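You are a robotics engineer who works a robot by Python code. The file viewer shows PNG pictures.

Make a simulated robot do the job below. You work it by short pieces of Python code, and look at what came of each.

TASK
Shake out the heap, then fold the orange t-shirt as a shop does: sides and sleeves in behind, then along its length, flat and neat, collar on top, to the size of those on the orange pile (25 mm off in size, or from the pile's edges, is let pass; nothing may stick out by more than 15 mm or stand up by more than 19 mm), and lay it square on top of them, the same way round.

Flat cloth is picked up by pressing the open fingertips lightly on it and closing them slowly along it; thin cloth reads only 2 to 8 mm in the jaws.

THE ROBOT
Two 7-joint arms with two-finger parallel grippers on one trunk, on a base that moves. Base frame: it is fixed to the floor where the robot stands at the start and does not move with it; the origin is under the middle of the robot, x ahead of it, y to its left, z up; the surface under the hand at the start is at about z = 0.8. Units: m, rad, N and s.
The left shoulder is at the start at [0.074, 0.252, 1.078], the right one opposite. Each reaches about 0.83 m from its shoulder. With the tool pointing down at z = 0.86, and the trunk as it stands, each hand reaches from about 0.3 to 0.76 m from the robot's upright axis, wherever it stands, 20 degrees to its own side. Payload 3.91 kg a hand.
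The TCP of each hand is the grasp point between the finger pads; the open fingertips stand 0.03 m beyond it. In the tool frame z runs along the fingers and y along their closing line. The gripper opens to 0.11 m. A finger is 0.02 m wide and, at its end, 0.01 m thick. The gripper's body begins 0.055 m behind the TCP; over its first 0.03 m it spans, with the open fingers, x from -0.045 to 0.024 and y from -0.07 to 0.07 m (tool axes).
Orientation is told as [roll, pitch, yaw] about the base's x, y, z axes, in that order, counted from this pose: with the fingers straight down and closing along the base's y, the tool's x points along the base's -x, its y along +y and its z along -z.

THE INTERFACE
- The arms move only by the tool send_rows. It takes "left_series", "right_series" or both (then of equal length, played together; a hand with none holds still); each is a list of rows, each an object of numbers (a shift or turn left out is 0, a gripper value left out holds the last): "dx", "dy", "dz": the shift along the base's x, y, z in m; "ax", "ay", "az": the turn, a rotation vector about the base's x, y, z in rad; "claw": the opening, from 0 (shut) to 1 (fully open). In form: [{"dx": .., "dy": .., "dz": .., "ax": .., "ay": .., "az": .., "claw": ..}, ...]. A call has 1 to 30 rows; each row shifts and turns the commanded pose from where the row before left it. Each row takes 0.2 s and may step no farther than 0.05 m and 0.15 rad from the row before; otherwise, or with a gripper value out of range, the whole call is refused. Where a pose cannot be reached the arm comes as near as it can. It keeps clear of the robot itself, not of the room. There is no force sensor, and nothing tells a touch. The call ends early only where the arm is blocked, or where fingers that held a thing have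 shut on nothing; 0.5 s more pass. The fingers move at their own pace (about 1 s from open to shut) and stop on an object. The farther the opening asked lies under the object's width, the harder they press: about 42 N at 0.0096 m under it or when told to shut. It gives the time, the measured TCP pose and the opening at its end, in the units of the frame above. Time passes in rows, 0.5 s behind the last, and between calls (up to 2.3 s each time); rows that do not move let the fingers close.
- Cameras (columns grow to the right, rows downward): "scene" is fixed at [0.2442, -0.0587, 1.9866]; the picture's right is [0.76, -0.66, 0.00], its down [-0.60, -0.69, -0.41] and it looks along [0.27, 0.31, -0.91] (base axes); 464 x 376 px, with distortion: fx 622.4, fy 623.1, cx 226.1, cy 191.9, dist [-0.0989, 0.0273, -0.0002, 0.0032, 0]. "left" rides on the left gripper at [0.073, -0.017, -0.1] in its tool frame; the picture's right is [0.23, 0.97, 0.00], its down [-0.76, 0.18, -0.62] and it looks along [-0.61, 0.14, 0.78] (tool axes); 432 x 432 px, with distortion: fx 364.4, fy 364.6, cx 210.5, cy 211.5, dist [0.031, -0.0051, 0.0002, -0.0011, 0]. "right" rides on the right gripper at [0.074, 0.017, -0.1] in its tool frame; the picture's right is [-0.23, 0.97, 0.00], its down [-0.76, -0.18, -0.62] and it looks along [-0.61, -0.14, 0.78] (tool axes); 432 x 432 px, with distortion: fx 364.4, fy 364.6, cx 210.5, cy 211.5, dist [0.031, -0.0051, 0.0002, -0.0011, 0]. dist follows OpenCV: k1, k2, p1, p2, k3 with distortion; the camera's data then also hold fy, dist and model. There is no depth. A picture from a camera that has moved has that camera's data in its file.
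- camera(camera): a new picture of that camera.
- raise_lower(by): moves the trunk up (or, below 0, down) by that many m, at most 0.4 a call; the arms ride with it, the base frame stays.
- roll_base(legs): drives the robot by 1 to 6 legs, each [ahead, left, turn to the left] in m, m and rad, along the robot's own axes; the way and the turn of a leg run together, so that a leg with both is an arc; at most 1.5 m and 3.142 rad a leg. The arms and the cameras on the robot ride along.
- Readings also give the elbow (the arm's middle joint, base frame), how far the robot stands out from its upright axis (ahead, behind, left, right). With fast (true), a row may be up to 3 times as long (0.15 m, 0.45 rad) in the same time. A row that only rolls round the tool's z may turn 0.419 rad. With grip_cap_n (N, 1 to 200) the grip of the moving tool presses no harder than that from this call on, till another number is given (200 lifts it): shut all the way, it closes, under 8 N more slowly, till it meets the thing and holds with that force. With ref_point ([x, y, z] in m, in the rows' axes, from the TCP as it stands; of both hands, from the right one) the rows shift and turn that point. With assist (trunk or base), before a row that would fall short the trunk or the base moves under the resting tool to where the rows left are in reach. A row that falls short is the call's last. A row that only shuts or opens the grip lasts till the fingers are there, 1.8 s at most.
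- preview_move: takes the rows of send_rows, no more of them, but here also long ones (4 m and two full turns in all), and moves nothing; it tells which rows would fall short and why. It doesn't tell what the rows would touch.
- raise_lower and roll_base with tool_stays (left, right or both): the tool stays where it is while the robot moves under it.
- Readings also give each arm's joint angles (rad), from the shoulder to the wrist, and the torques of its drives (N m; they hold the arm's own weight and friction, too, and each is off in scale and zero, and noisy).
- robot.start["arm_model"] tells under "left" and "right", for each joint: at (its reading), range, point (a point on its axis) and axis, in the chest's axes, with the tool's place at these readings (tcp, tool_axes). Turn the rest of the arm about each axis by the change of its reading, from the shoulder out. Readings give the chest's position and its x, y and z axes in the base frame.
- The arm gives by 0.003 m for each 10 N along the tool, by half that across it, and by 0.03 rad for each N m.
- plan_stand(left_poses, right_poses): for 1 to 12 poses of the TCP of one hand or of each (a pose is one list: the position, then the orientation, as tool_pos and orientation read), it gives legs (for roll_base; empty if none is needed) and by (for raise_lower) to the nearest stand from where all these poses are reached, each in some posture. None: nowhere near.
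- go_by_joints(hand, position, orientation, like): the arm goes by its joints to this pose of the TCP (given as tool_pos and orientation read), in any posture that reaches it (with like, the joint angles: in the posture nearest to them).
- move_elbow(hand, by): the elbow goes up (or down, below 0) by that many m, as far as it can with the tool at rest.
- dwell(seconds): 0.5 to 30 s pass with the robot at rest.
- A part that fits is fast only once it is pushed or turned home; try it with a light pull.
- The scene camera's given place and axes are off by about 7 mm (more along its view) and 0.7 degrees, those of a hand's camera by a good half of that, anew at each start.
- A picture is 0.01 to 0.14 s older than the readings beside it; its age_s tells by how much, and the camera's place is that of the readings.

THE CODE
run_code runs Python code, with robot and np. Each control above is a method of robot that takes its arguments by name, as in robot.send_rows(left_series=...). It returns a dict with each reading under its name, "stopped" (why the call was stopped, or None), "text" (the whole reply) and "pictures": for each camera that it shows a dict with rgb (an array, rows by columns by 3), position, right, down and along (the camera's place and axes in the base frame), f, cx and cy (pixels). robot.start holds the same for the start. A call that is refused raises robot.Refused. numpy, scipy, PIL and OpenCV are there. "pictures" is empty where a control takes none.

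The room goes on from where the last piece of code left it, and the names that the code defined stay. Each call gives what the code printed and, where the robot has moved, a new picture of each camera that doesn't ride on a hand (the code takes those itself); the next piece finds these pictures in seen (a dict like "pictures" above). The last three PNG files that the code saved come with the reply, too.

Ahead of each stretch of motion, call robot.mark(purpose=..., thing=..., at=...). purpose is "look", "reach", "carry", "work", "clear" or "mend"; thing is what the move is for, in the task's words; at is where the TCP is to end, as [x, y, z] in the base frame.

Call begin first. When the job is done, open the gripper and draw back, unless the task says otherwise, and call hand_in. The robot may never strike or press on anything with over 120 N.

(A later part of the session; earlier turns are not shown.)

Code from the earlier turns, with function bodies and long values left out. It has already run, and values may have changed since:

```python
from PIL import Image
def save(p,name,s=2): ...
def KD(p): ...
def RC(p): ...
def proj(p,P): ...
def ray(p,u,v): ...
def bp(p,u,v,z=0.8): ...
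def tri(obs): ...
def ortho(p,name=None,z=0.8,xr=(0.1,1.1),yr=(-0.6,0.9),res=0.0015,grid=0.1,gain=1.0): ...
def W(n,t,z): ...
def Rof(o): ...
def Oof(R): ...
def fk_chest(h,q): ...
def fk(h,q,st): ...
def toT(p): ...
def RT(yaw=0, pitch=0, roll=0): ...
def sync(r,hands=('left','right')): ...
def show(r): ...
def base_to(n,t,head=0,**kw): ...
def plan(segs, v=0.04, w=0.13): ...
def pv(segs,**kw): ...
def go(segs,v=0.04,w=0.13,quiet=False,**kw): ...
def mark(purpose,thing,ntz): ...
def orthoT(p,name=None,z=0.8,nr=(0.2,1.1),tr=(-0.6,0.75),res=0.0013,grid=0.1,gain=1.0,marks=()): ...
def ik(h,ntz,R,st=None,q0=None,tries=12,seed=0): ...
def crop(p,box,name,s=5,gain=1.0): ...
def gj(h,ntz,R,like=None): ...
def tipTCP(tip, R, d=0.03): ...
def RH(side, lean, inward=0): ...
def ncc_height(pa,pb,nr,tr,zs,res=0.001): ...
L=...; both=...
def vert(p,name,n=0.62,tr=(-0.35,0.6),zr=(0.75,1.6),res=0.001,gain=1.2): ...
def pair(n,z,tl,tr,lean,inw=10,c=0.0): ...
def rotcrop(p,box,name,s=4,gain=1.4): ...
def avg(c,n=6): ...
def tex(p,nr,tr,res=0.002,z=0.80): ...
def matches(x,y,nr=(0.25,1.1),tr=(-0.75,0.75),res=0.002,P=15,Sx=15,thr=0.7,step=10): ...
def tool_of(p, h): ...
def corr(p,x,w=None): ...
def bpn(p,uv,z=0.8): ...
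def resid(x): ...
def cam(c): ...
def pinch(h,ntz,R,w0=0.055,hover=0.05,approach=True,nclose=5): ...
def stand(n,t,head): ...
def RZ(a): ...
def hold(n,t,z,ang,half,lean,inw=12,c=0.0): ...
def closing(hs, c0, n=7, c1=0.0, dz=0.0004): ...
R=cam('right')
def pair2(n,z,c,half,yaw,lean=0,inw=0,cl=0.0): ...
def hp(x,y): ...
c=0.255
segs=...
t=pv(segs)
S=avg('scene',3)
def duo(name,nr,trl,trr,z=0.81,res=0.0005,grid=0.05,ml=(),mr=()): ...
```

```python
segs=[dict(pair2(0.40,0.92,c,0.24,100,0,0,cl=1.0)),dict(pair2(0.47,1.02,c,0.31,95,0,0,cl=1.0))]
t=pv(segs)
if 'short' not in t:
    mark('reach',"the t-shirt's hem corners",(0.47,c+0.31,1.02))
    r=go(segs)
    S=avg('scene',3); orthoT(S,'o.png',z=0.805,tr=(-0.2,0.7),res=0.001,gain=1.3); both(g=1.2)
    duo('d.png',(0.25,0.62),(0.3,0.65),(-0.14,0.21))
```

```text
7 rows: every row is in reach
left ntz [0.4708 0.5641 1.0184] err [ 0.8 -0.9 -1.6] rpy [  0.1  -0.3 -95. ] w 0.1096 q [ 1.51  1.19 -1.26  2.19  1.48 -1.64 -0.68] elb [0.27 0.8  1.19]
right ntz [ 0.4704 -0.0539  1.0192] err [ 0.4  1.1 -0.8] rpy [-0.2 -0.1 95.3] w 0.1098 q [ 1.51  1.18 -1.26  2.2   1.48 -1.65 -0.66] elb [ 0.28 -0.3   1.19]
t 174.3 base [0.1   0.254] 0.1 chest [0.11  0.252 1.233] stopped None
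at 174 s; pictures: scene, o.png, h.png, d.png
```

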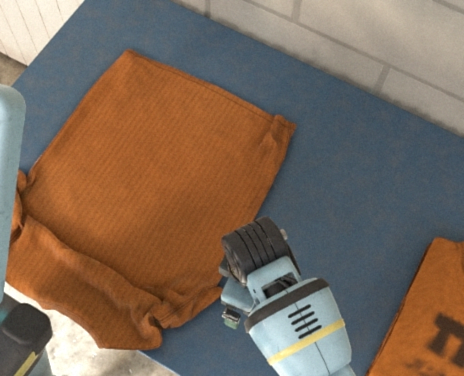

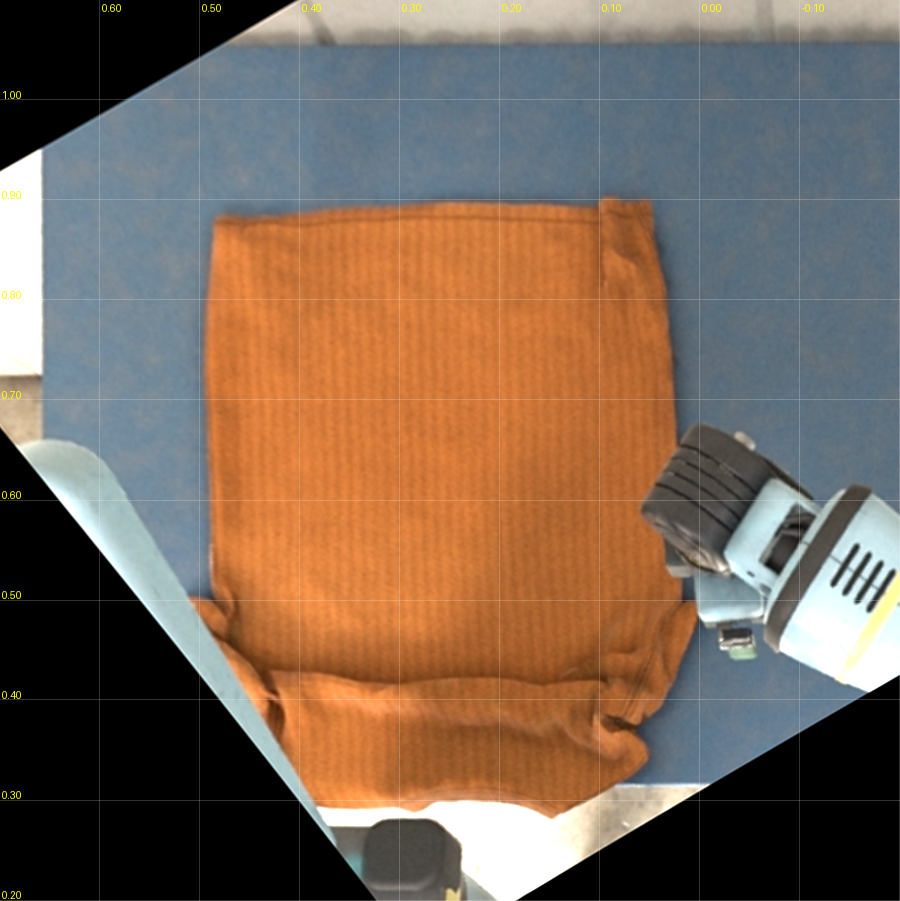

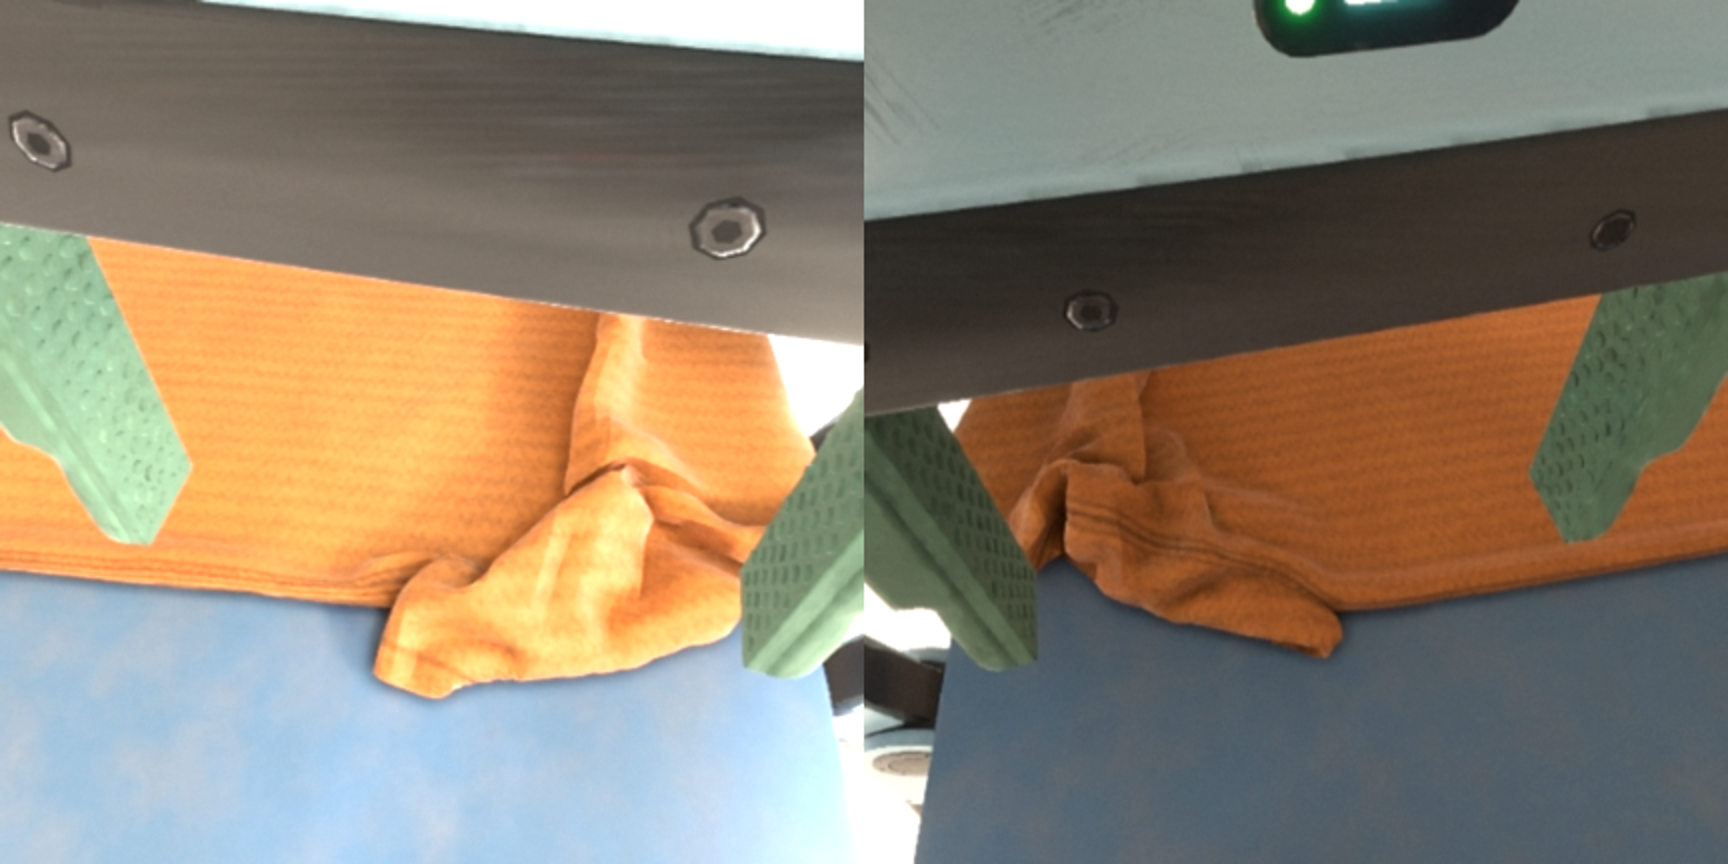

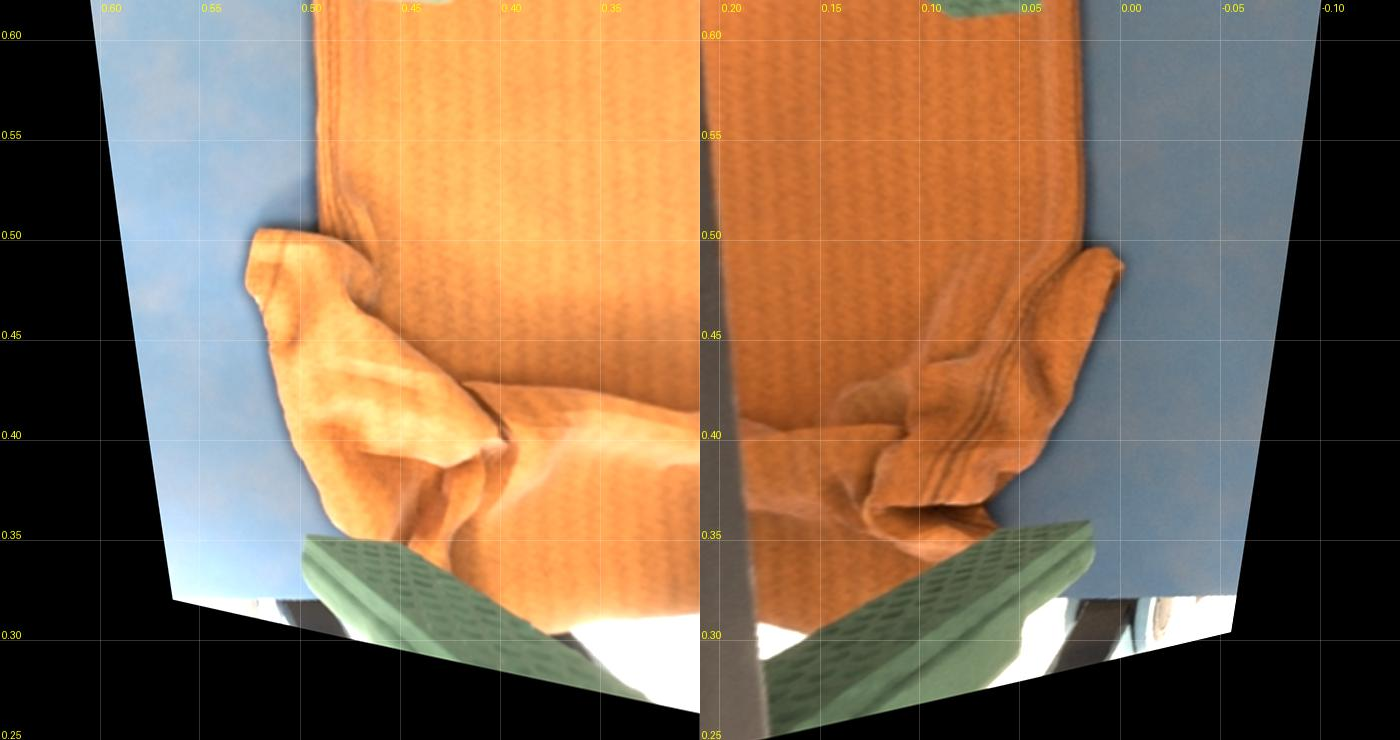

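```python
mark('reach',"the t-shirt's hem corners",(0.86,0.48,0.87))
r=base_to(0.25,0.255,0)
RL=RT(0,-20,-4); RR=RT(0,-20,4)
tipL=(0.860,0.480,0.8025); tipR=(0.875,0.053,0.8005)
segs=[dict(left=(tipTCP(tipL,RL,0.09),RL,0.37),right=(tipTCP(tipR,RR,0.09),RR,0.37))]
t=pv(segs)
if 'short' not in t:
    r=go(segs); both(); duo('d.png',(0.76,0.96),(0.38,0.58),(-0.05,0.15),z=0.805,res=0.0003,grid=0.02,ml=[tipL],mr=[tipR])
```

```text
left ntz [0.6208 0.566  1.0189] err [0. 0. 0.] rpy [  0.   -0.3 -94.8] w 0.1096 q [ 1.51  1.19 -1.26  2.19  1.48 -1.64 -0.68] elb [0.42 0.8  1.19]
right ntz [ 0.621  -0.053   1.0192] err [0. 0. 0.] rpy [-0.3 -0.1 95.4] w 0.1098 q [ 1.51  1.18 -1.26  2.2   1.48 -1.65 -0.66] elb [ 0.43 -0.29  1.19]
t 176.3 base [0.25  0.254] -0.1 chest [0.261 0.253 1.233] stopped None
13 rows: every row is in reach
left ntz [0.8295 0.4863 0.8861] err [ 0.2  0.1 -0.8] rpy [ -4.2 -20.   -0.2] w 0.0409 q [ 1.28  0.67 -1.22  1.49  0.96 -1.22  0.78] elb [0.52 0.69 1.09]
right ntz [0.8445 0.0464 0.8855] err [ 0.2 -0.4  0.6] rpy [  4.2 -19.7  -0. ] w 0.0405 q [ 1.3   0.58 -1.22  1.41  0.94 -1.24  0.78] elb [ 0.54 -0.16  1.09]
t 179.4 base [0.251 0.254] -0.1 chest [0.261 0.253 1.233] stopped None
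at 179 s; pictures: scene, h.png, d.png
```

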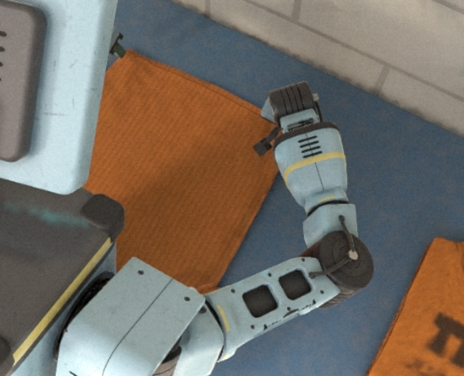

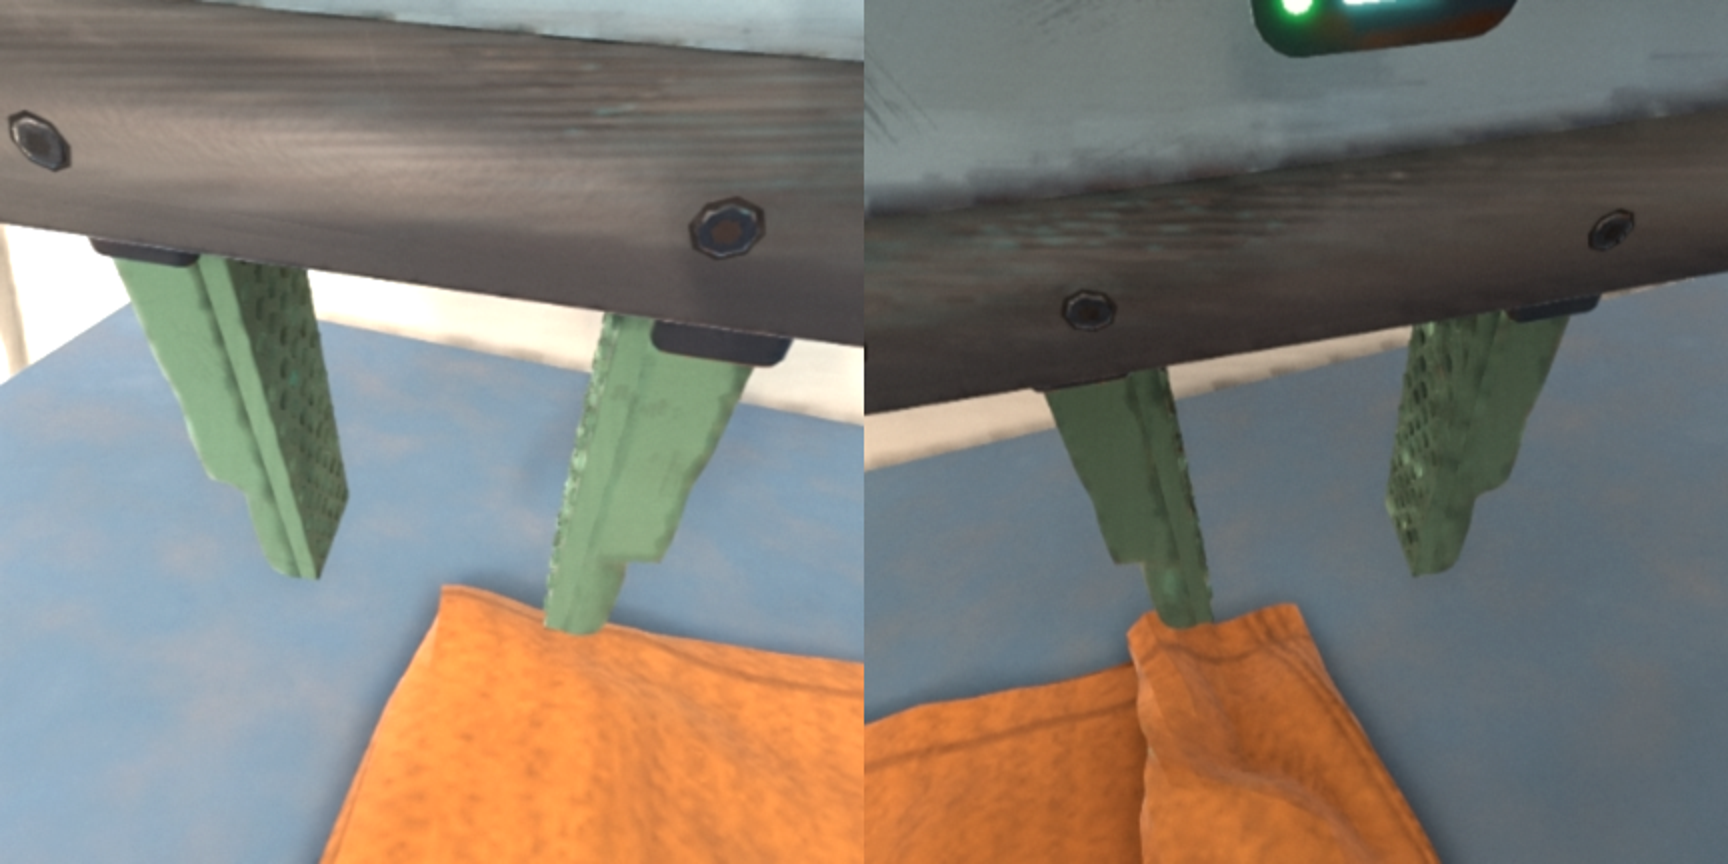

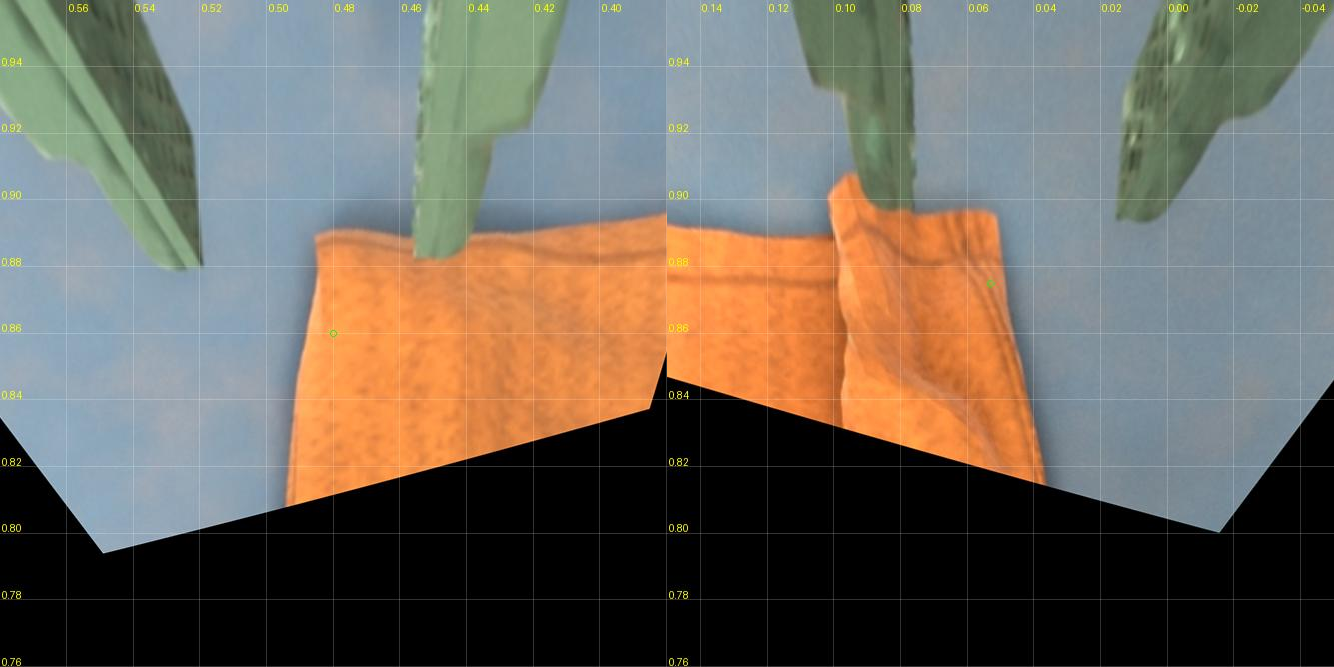

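```python
tipL=(0.864,0.479,0.8025); tipR=(0.876,0.054,0.8005)
r=go([dict(left=(tipTCP(tipL,RL,0.045),RL,0.37),right=(tipTCP(tipR,RR,0.045),RR,0.30)),dict(left=(tipTCP(tipL,RL),RL,0.37),right=(tipTCP(tipR,RR),RR,0.30),n=2)])
r=go([closing(['left','right'],dict(left=0.37,right=0.30),n=6,dz=0.0003),dict(left=(None,None,0.0),right=(None,None,0.0))])
both()
```

```text
left ntz [0.8536 0.4817 0.8335] err [-0.1  0.6  2.9] rpy [ -3.7 -19.8  -0.1] w 0.0411 q [ 1.26  0.56 -1.26  1.25  0.94 -1.1   0.7 ] elb [0.54 0.66 1.07]
right ntz [0.8664 0.0521 0.8303] err [0.6 0.2 1.7] rpy [  4.2 -19.8   0.1] w 0.0326 q [ 1.25  0.47 -1.23  1.16  0.92 -1.1   0.68] elb [ 0.55 -0.12  1.07]
t 181.3 base [0.251 0.254] -0.1 chest [0.26  0.253 1.234] stopped None
left ntz [0.8551 0.4803 0.8341] err [ 1.4 -0.8  1.7] rpy [ -4.4 -20.2  -0.3] w 0.0031 q [ 1.25  0.56 -1.25  1.25  0.95 -1.09  0.69] elb [0.53 0.66 1.07]
right ntz [0.8655 0.0527 0.8311] err [-0.3  0.7  0.7] rpy [  4.3 -19.9   0.1] w 0.002 q [ 1.27  0.48 -1.26  1.18  0.93 -1.09  0.7 ] elb [ 0.55 -0.13  1.07]
t 189.8 base [0.251 0.254] -0.1 chest [0.261 0.253 1.234] stopped None
at 190 s; pictures: scene, h.png
```

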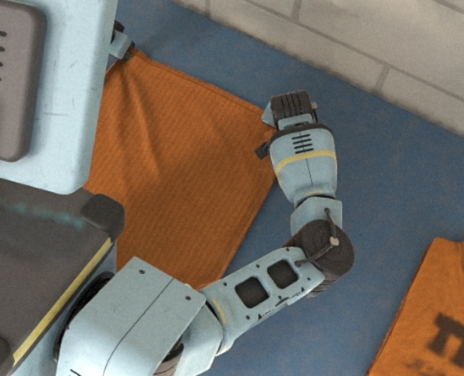

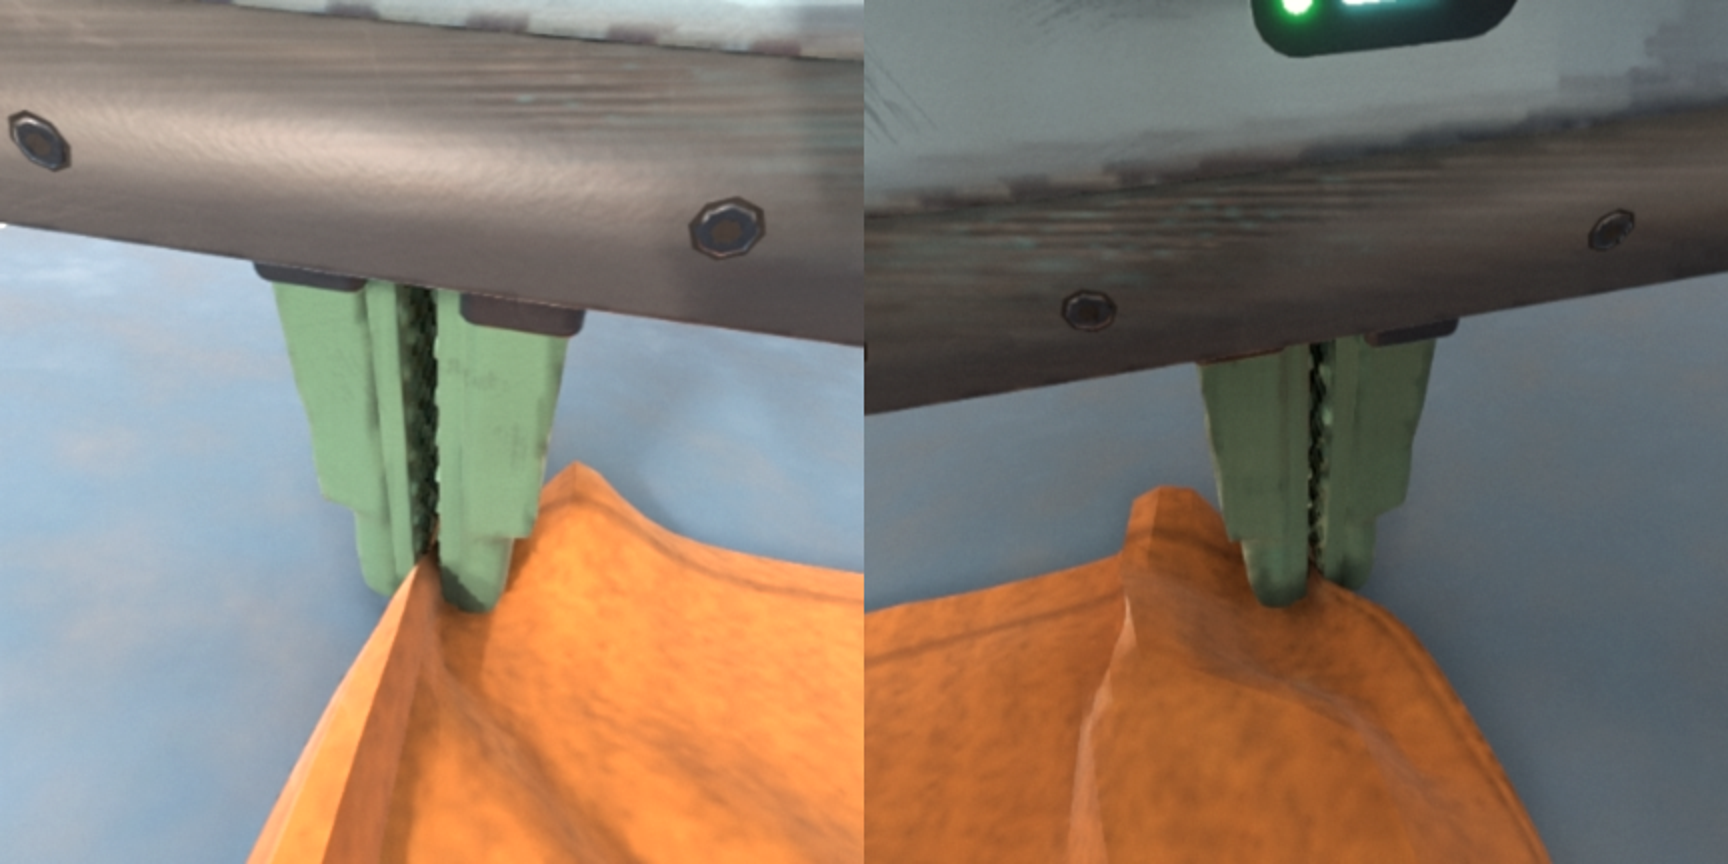

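```python
RL=RT(0,-28,0); RR=RT(0,-28,0)
segs=[dict(left=(tipTCP((0.875,0.479,0.828),RL),RL,0.0),right=(tipTCP((0.885,0.040,0.828),RR),RR,0.0),n=2),
      dict(left=(tipTCP((0.935,0.481,0.818),RL),RL,0.0),right=(tipTCP((0.942,0.030,0.818),RR),RR,0.0),v=0.015)]
t=pv(segs)
if 'short' not in t:
    mark('work',"the t-shirt's hem",(0.92,0.48,0.845))
    r=go(segs)
    S=avg('scene',3); orthoT(S,'o.png',z=0.805,tr=(-0.2,0.7),res=0.001,gain=1.3); both(g=1.2)
```

```text
7 rows: every row is in reach
left ntz [0.9218 0.4804 0.8441] err [ 0.9 -0.6 -0.4] rpy [  0.2 -28.2  -0. ] w 0.0031 q [ 1.31  0.4  -1.25  0.98  0.82 -0.98  0.65] elb [0.56 0.61 1.08]
right ntz [0.9282 0.0303 0.8451] err [0.3 0.3 0.6] rpy [  0.1 -28.2   0.1] w 0.002 q [ 1.32  0.38 -1.24  0.94  0.83 -0.97  0.63] elb [ 0.57 -0.1   1.08]
t 191.7 base [0.251 0.254] -0.1 chest [0.261 0.253 1.234] stopped None
at 192 s; pictures: scene, o.png, h.png
```

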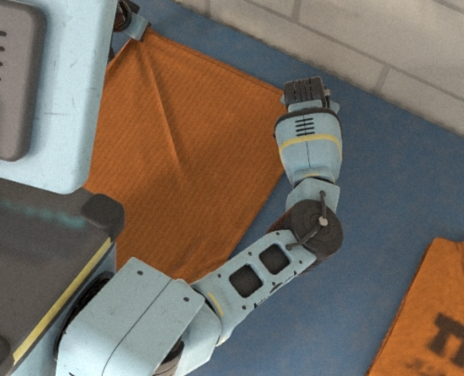

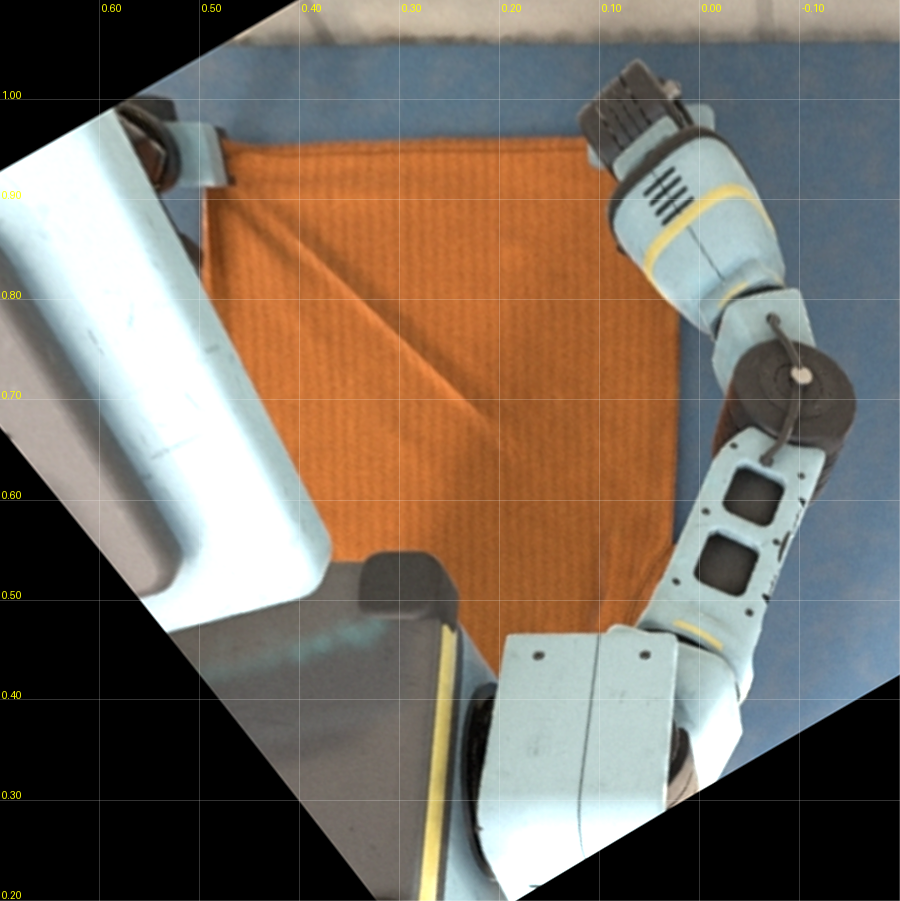

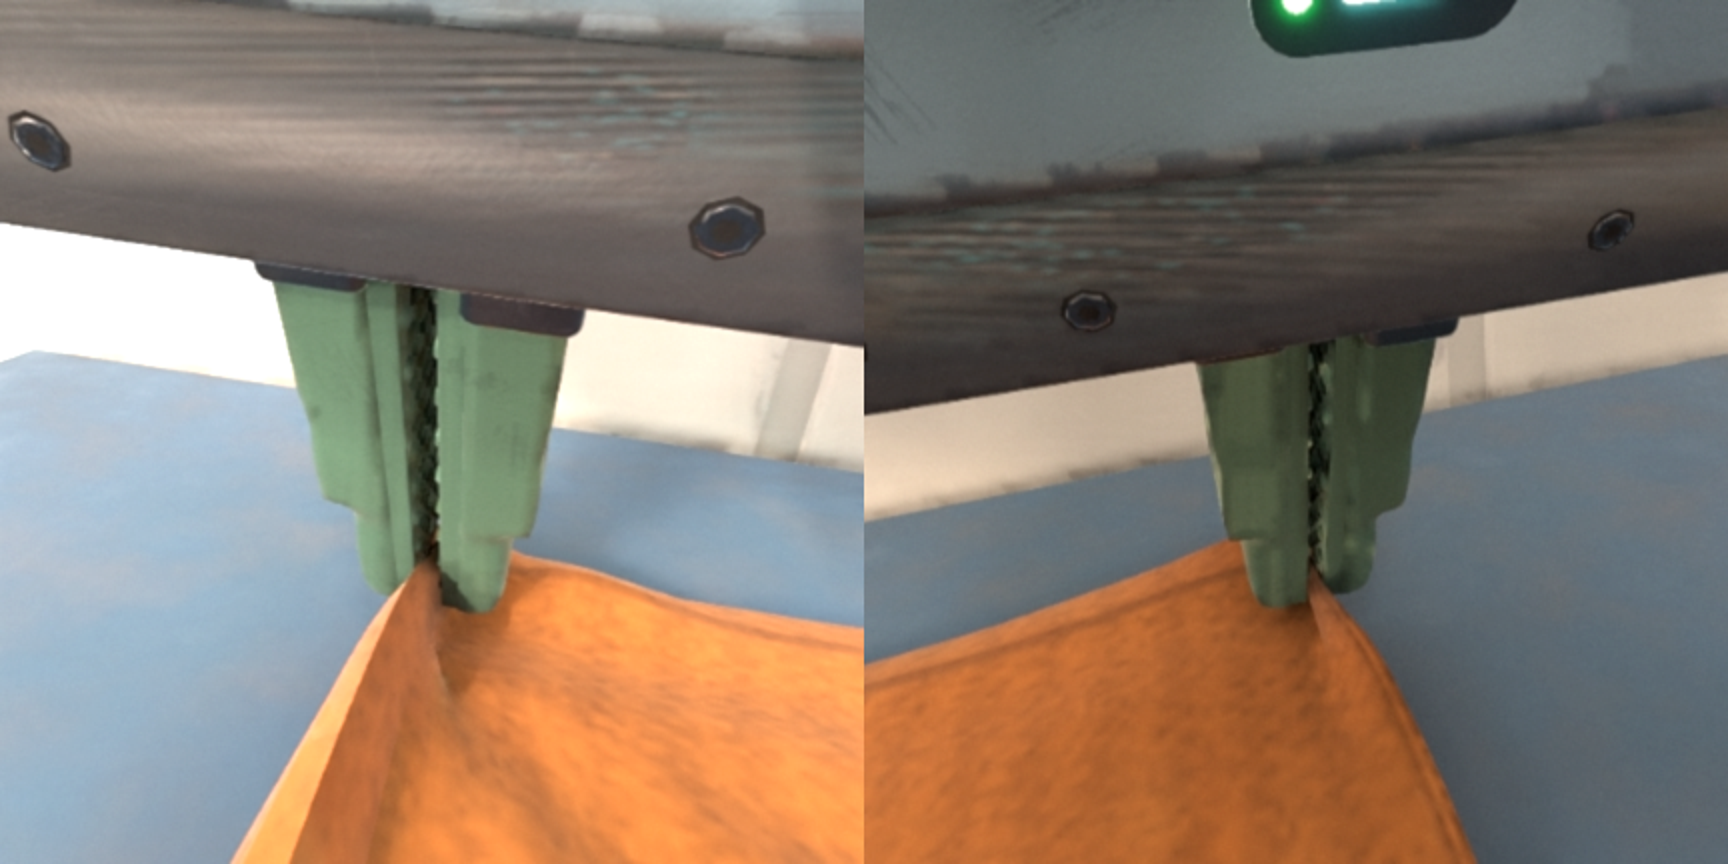

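```python
segs=[dict(left=(tipTCP((0.935,0.483,0.812),RL),RL,0.0),right=(tipTCP((0.942,0.029,0.811),RR),RR,0.0)),
      dict(left=(tipTCP((0.935,0.492,0.812),RL),RL,0.25),right=(tipTCP((0.942,0.020,0.811),RR),RR,0.25),n=3),
      dict(left=(tipTCP((0.935,0.525,0.816),RL),RL,0.25),right=(tipTCP((0.942,-0.013,0.815),RR),RR,0.25),n=2),
      dict(left=((0.86,0.56,0.93),RT(-15,-15),1.0),right=((0.86,-0.05,0.93),RT(15,-15),1.0)),
      dict(pair2(0.65,1.03,c,0.34,85,0,0,cl=1.0))]
t=pv(segs)
if 'short' not in t:
    mark('clear',"the t-shirt's hem",(0.5,c+0.34,1.03))
    r=go(segs)
    r=base_to(0.08,0.255,0)
    S=avg('scene',3); orthoT(S,'o.png',z=0.805,tr=(-0.2,0.7),res=0.001,gain=1.3); both(g=1.2)
    duo('d.png',(0.27,0.64),(0.3,0.65),(-0.14,0.21))
```

```text
19 rows: every row is in reach
left ntz [0.6508 0.5946 1.0301] err [ 0.8 -0.4  0.1] rpy [  0.   -0.1 -85.1] w 0.1096 q [ 1.5   1.19 -1.2   2.06  1.49 -1.68 -0.64] elb [0.43 0.8  1.19]
right ntz [ 0.6505 -0.0853  1.0307] err [ 0.5 -0.3  0.7] rpy [ 0.1  0.2 85.1] w 0.11 q [ 1.52  1.19 -1.22  2.07  1.49 -1.68 -0.62] elb [ 0.43 -0.3   1.19]
t 196.7 base [0.251 0.254] -0.1 chest [0.262 0.253 1.233] stopped None
left ntz [0.4812 0.5966 1.03  ] err [0. 0. 0.] rpy [  0.   -0.1 -84.9] w 0.1096 q [ 1.5   1.19 -1.2   2.06  1.49 -1.68 -0.64] elb [0.25 0.81 1.19]
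right ntz [ 0.4834 -0.0832  1.0306] err [0. 0. 0.] rpy [ 0.1  0.2 85.3] w 0.11 q [ 1.52  1.19 -1.22  2.07  1.49 -1.68 -0.62] elb [ 0.26 -0.3   1.19]
t 198.8 base [0.082 0.255] 0.2 chest [0.094 0.253 1.233] stopped None
at 199 s; pictures: scene, o.png, h.png, d.png
```

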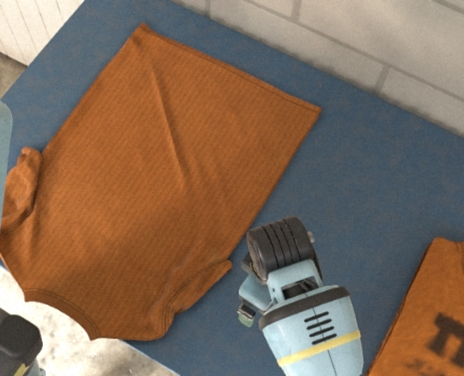

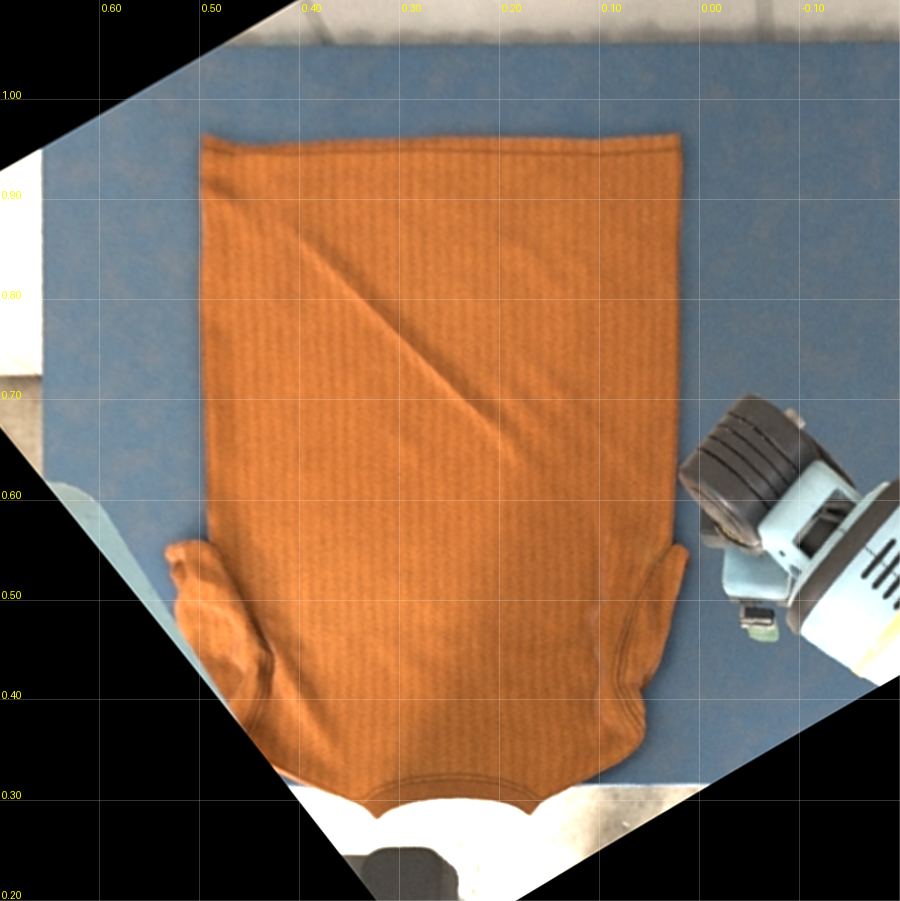

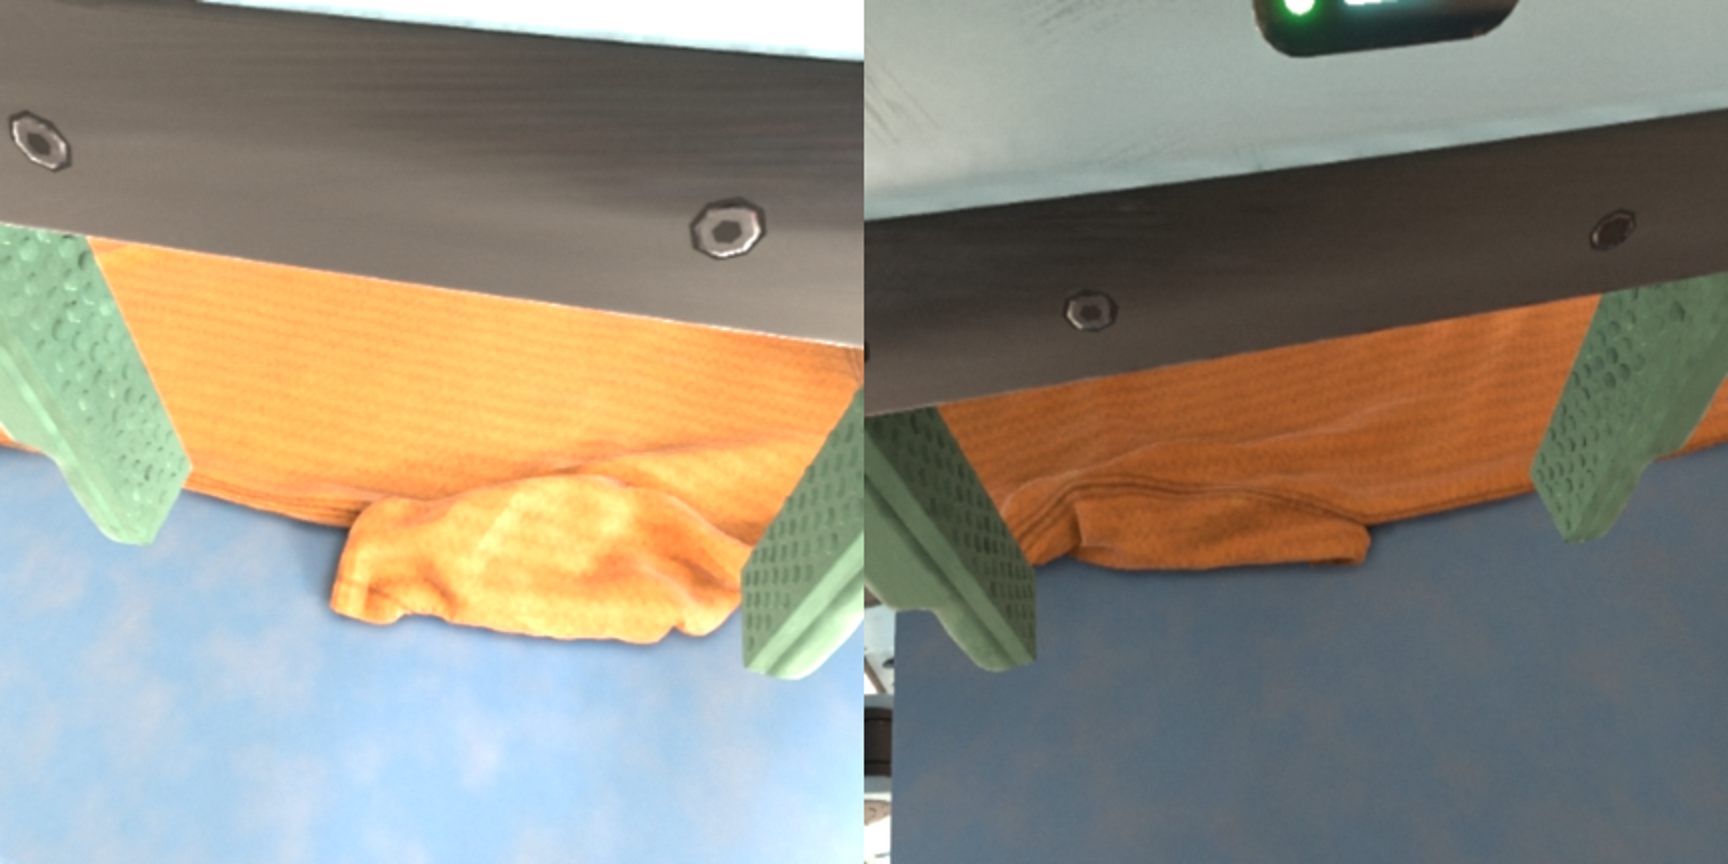

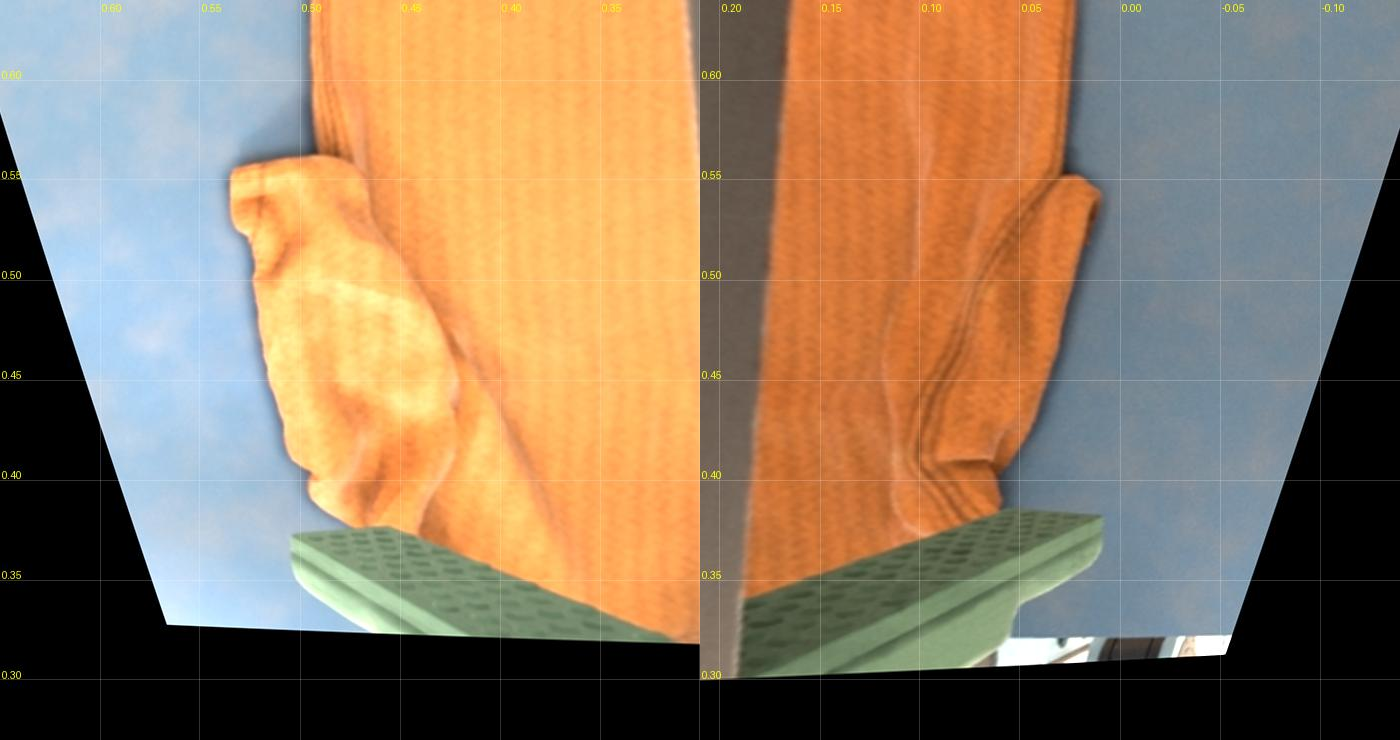

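```python
RL=RT(8,0,-4); RR=RT(-15,0,4)
pL=(0.472,0.512,0.831); pR=(0.497,0.026,0.829)
segs=[dict(left=((pL[0],pL[1],0.88),RL,0.33),right=((pR[0],pR[1],0.88),RR,0.33)),dict(left=(pL,RL,0.33),right=(pR,RR,0.33),n=3)]
t=pv(segs)
if 'short' not in t:
    mark('reach',"the t-shirt's sleeves",pR)
    r=go(segs); both('h0.png')
    r=go([dict(left=(None,None,0.16),right=(None,None,0.16)),dict(left=(None,None,0.0),right=(None,None,0.0))],grip_cap_n=200); both()
```

```text
17 rows: every row is in reach
left ntz [0.4725 0.5117 0.834 ] err [ 0.5 -0.3  3. ] rpy [-4.2  0.1  7.9] w 0.0363 q [ 1.12  0.94 -1.32  1.93  1.1  -1.33  1.1 ] elb [0.28 0.76 1.09]
right ntz [0.4959 0.0266 0.8292] err [-1.1  0.6  0.2] rpy [  4.1   0.2 -14.8] w 0.0359 q [ 1.15  0.84 -1.33  1.85  1.09 -1.36  1.25] elb [ 0.31 -0.23  1.08]
t 202.8 base [0.082 0.255] 0.2 chest [0.093 0.253 1.233] stopped None
left ntz [0.472  0.5106 0.8348] err [-0.  -1.4  3.8] rpy [-4.6 -0.2  7.9] w 0.0035 q [ 1.12  0.95 -1.32  1.94  1.1  -1.33  1.1 ] elb [0.28 0.76 1.09]
right ntz [0.4959 0.027  0.8303] err [-1.1  1.   1.3] rpy [  4.1   0.2 -14.9] w 0.0033 q [ 1.15  0.84 -1.33  1.85  1.09 -1.36  1.25] elb [ 0.31 -0.23  1.08]
t 208.8 base [0.081 0.255] 0.2 chest [0.093 0.253 1.233] stopped None
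at 209 s; pictures: scene, h0.png, h.png
```

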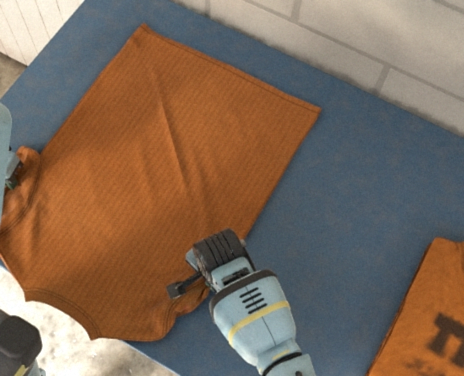

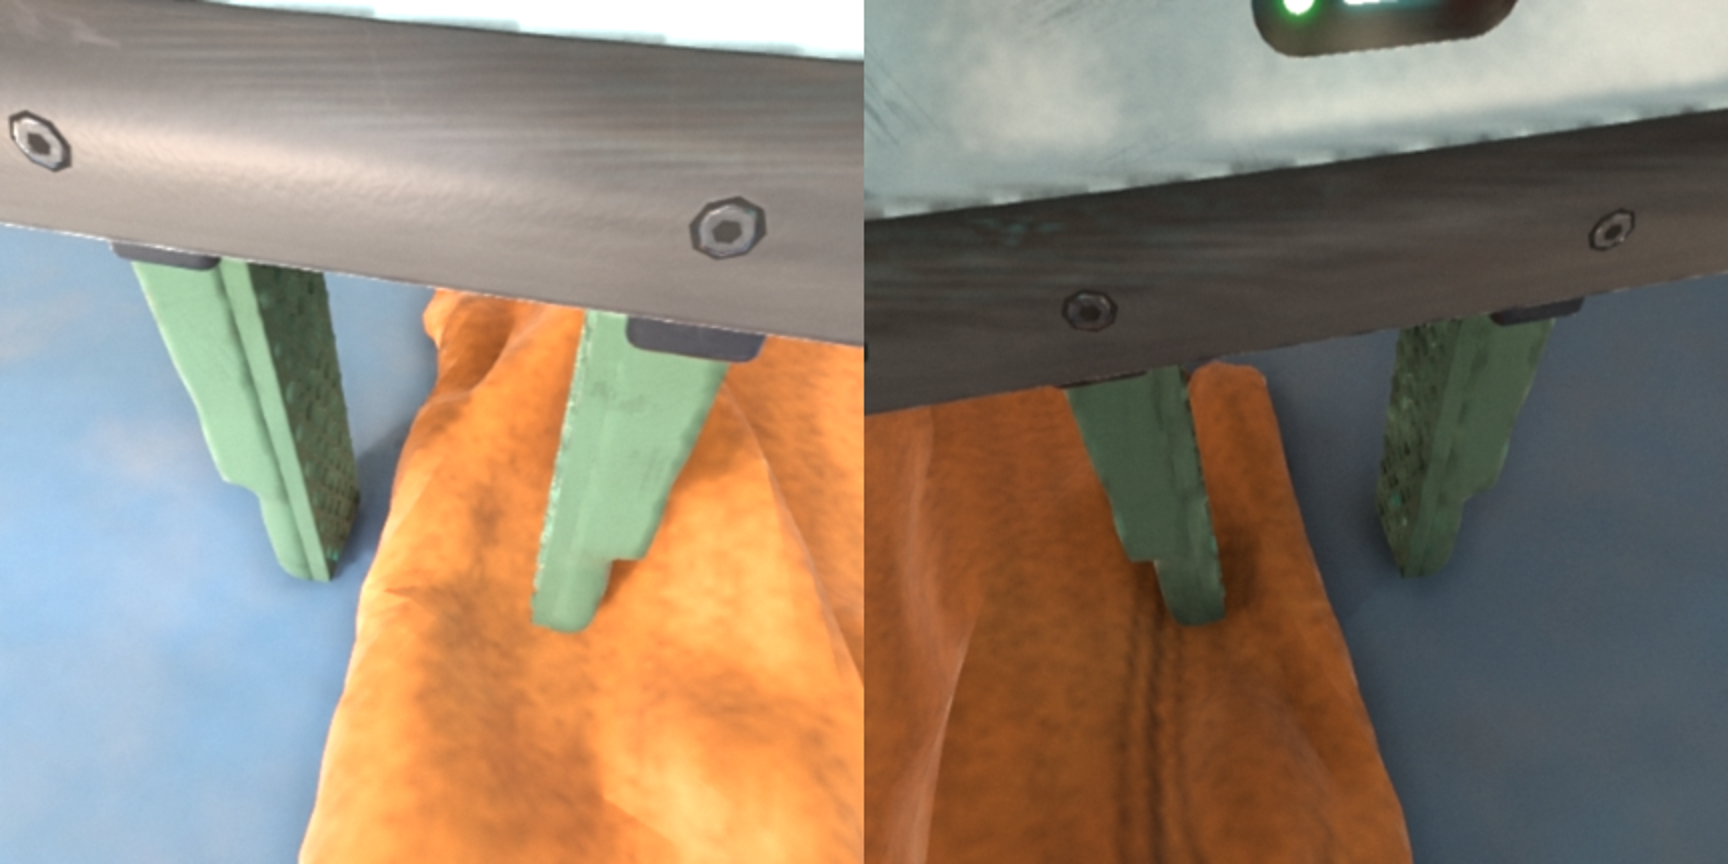

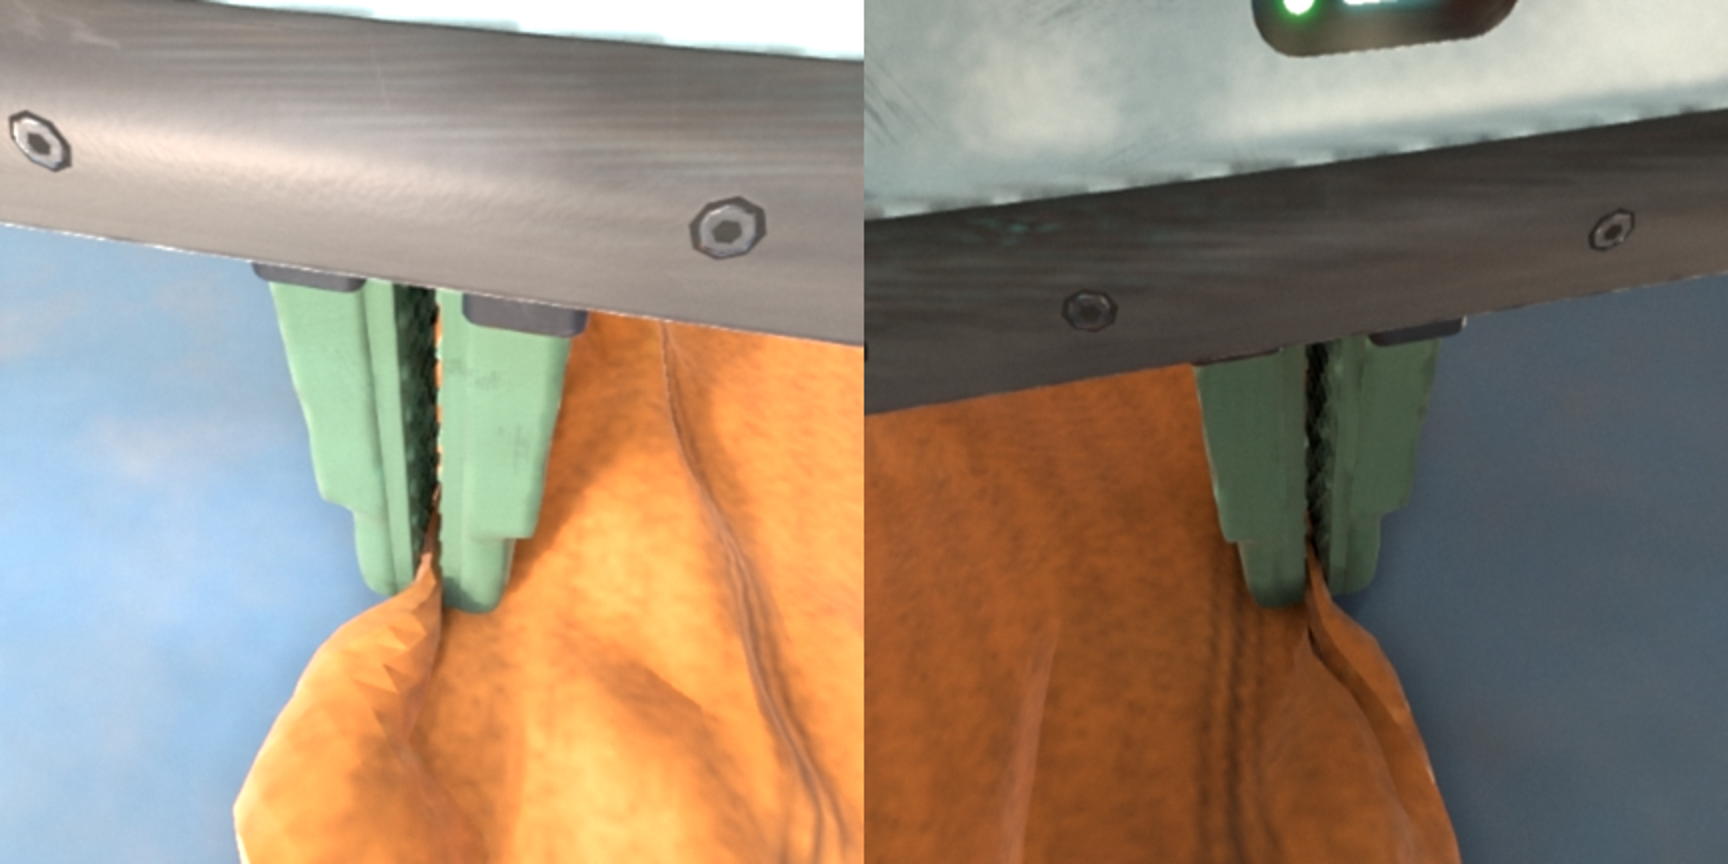

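```python
RL2=RT(5,0,25); RR2=RT(-8,0,-25)
segs=[dict(left=(tipTCP((0.472,0.515,0.85),RT(7,0,8)),RT(7,0,8),0.0),right=(tipTCP((0.497,0.036,0.88),RT(-12,0,-8)),RT(-12,0,-8),0.0),v=0.025),
      dict(left=(tipTCP((0.472,0.515,0.895),RL2),RL2,0.0),right=(tipTCP((0.497,0.062,0.95),RR2),RR2,0.0),v=0.025)]
t=pv(segs)
if 'short' not in t:
    mark('work',"the t-shirt's sleeves",(0.497,0.075,0.977))
    r=go(segs); S=avg('scene',2); save(S,'s.png'); both()
```

```text
8 rows: every row is in reach
left ntz [0.4737 0.502  0.9235] err [ 0.5 -0.4  1.3] rpy [25.3 -0.1  5. ] w 0.0035 q [ 1.48  0.72 -1.56  1.98  1.14 -1.91  1.35] elb [0.36 0.7  1.13]
right ntz [0.4981 0.0753 0.9765] err [-0.7  0.7 -0.7] rpy [-25.    0.3  -8.3] w 0.0033 q [ 1.67  0.52 -1.61  1.86  1.37 -1.93  1.48] elb [ 0.41 -0.14  1.18]
t 210.8 base [0.081 0.255] 0.2 chest [0.093 0.254 1.233] stopped None
at 211 s; pictures: scene, s.png, h.png
```

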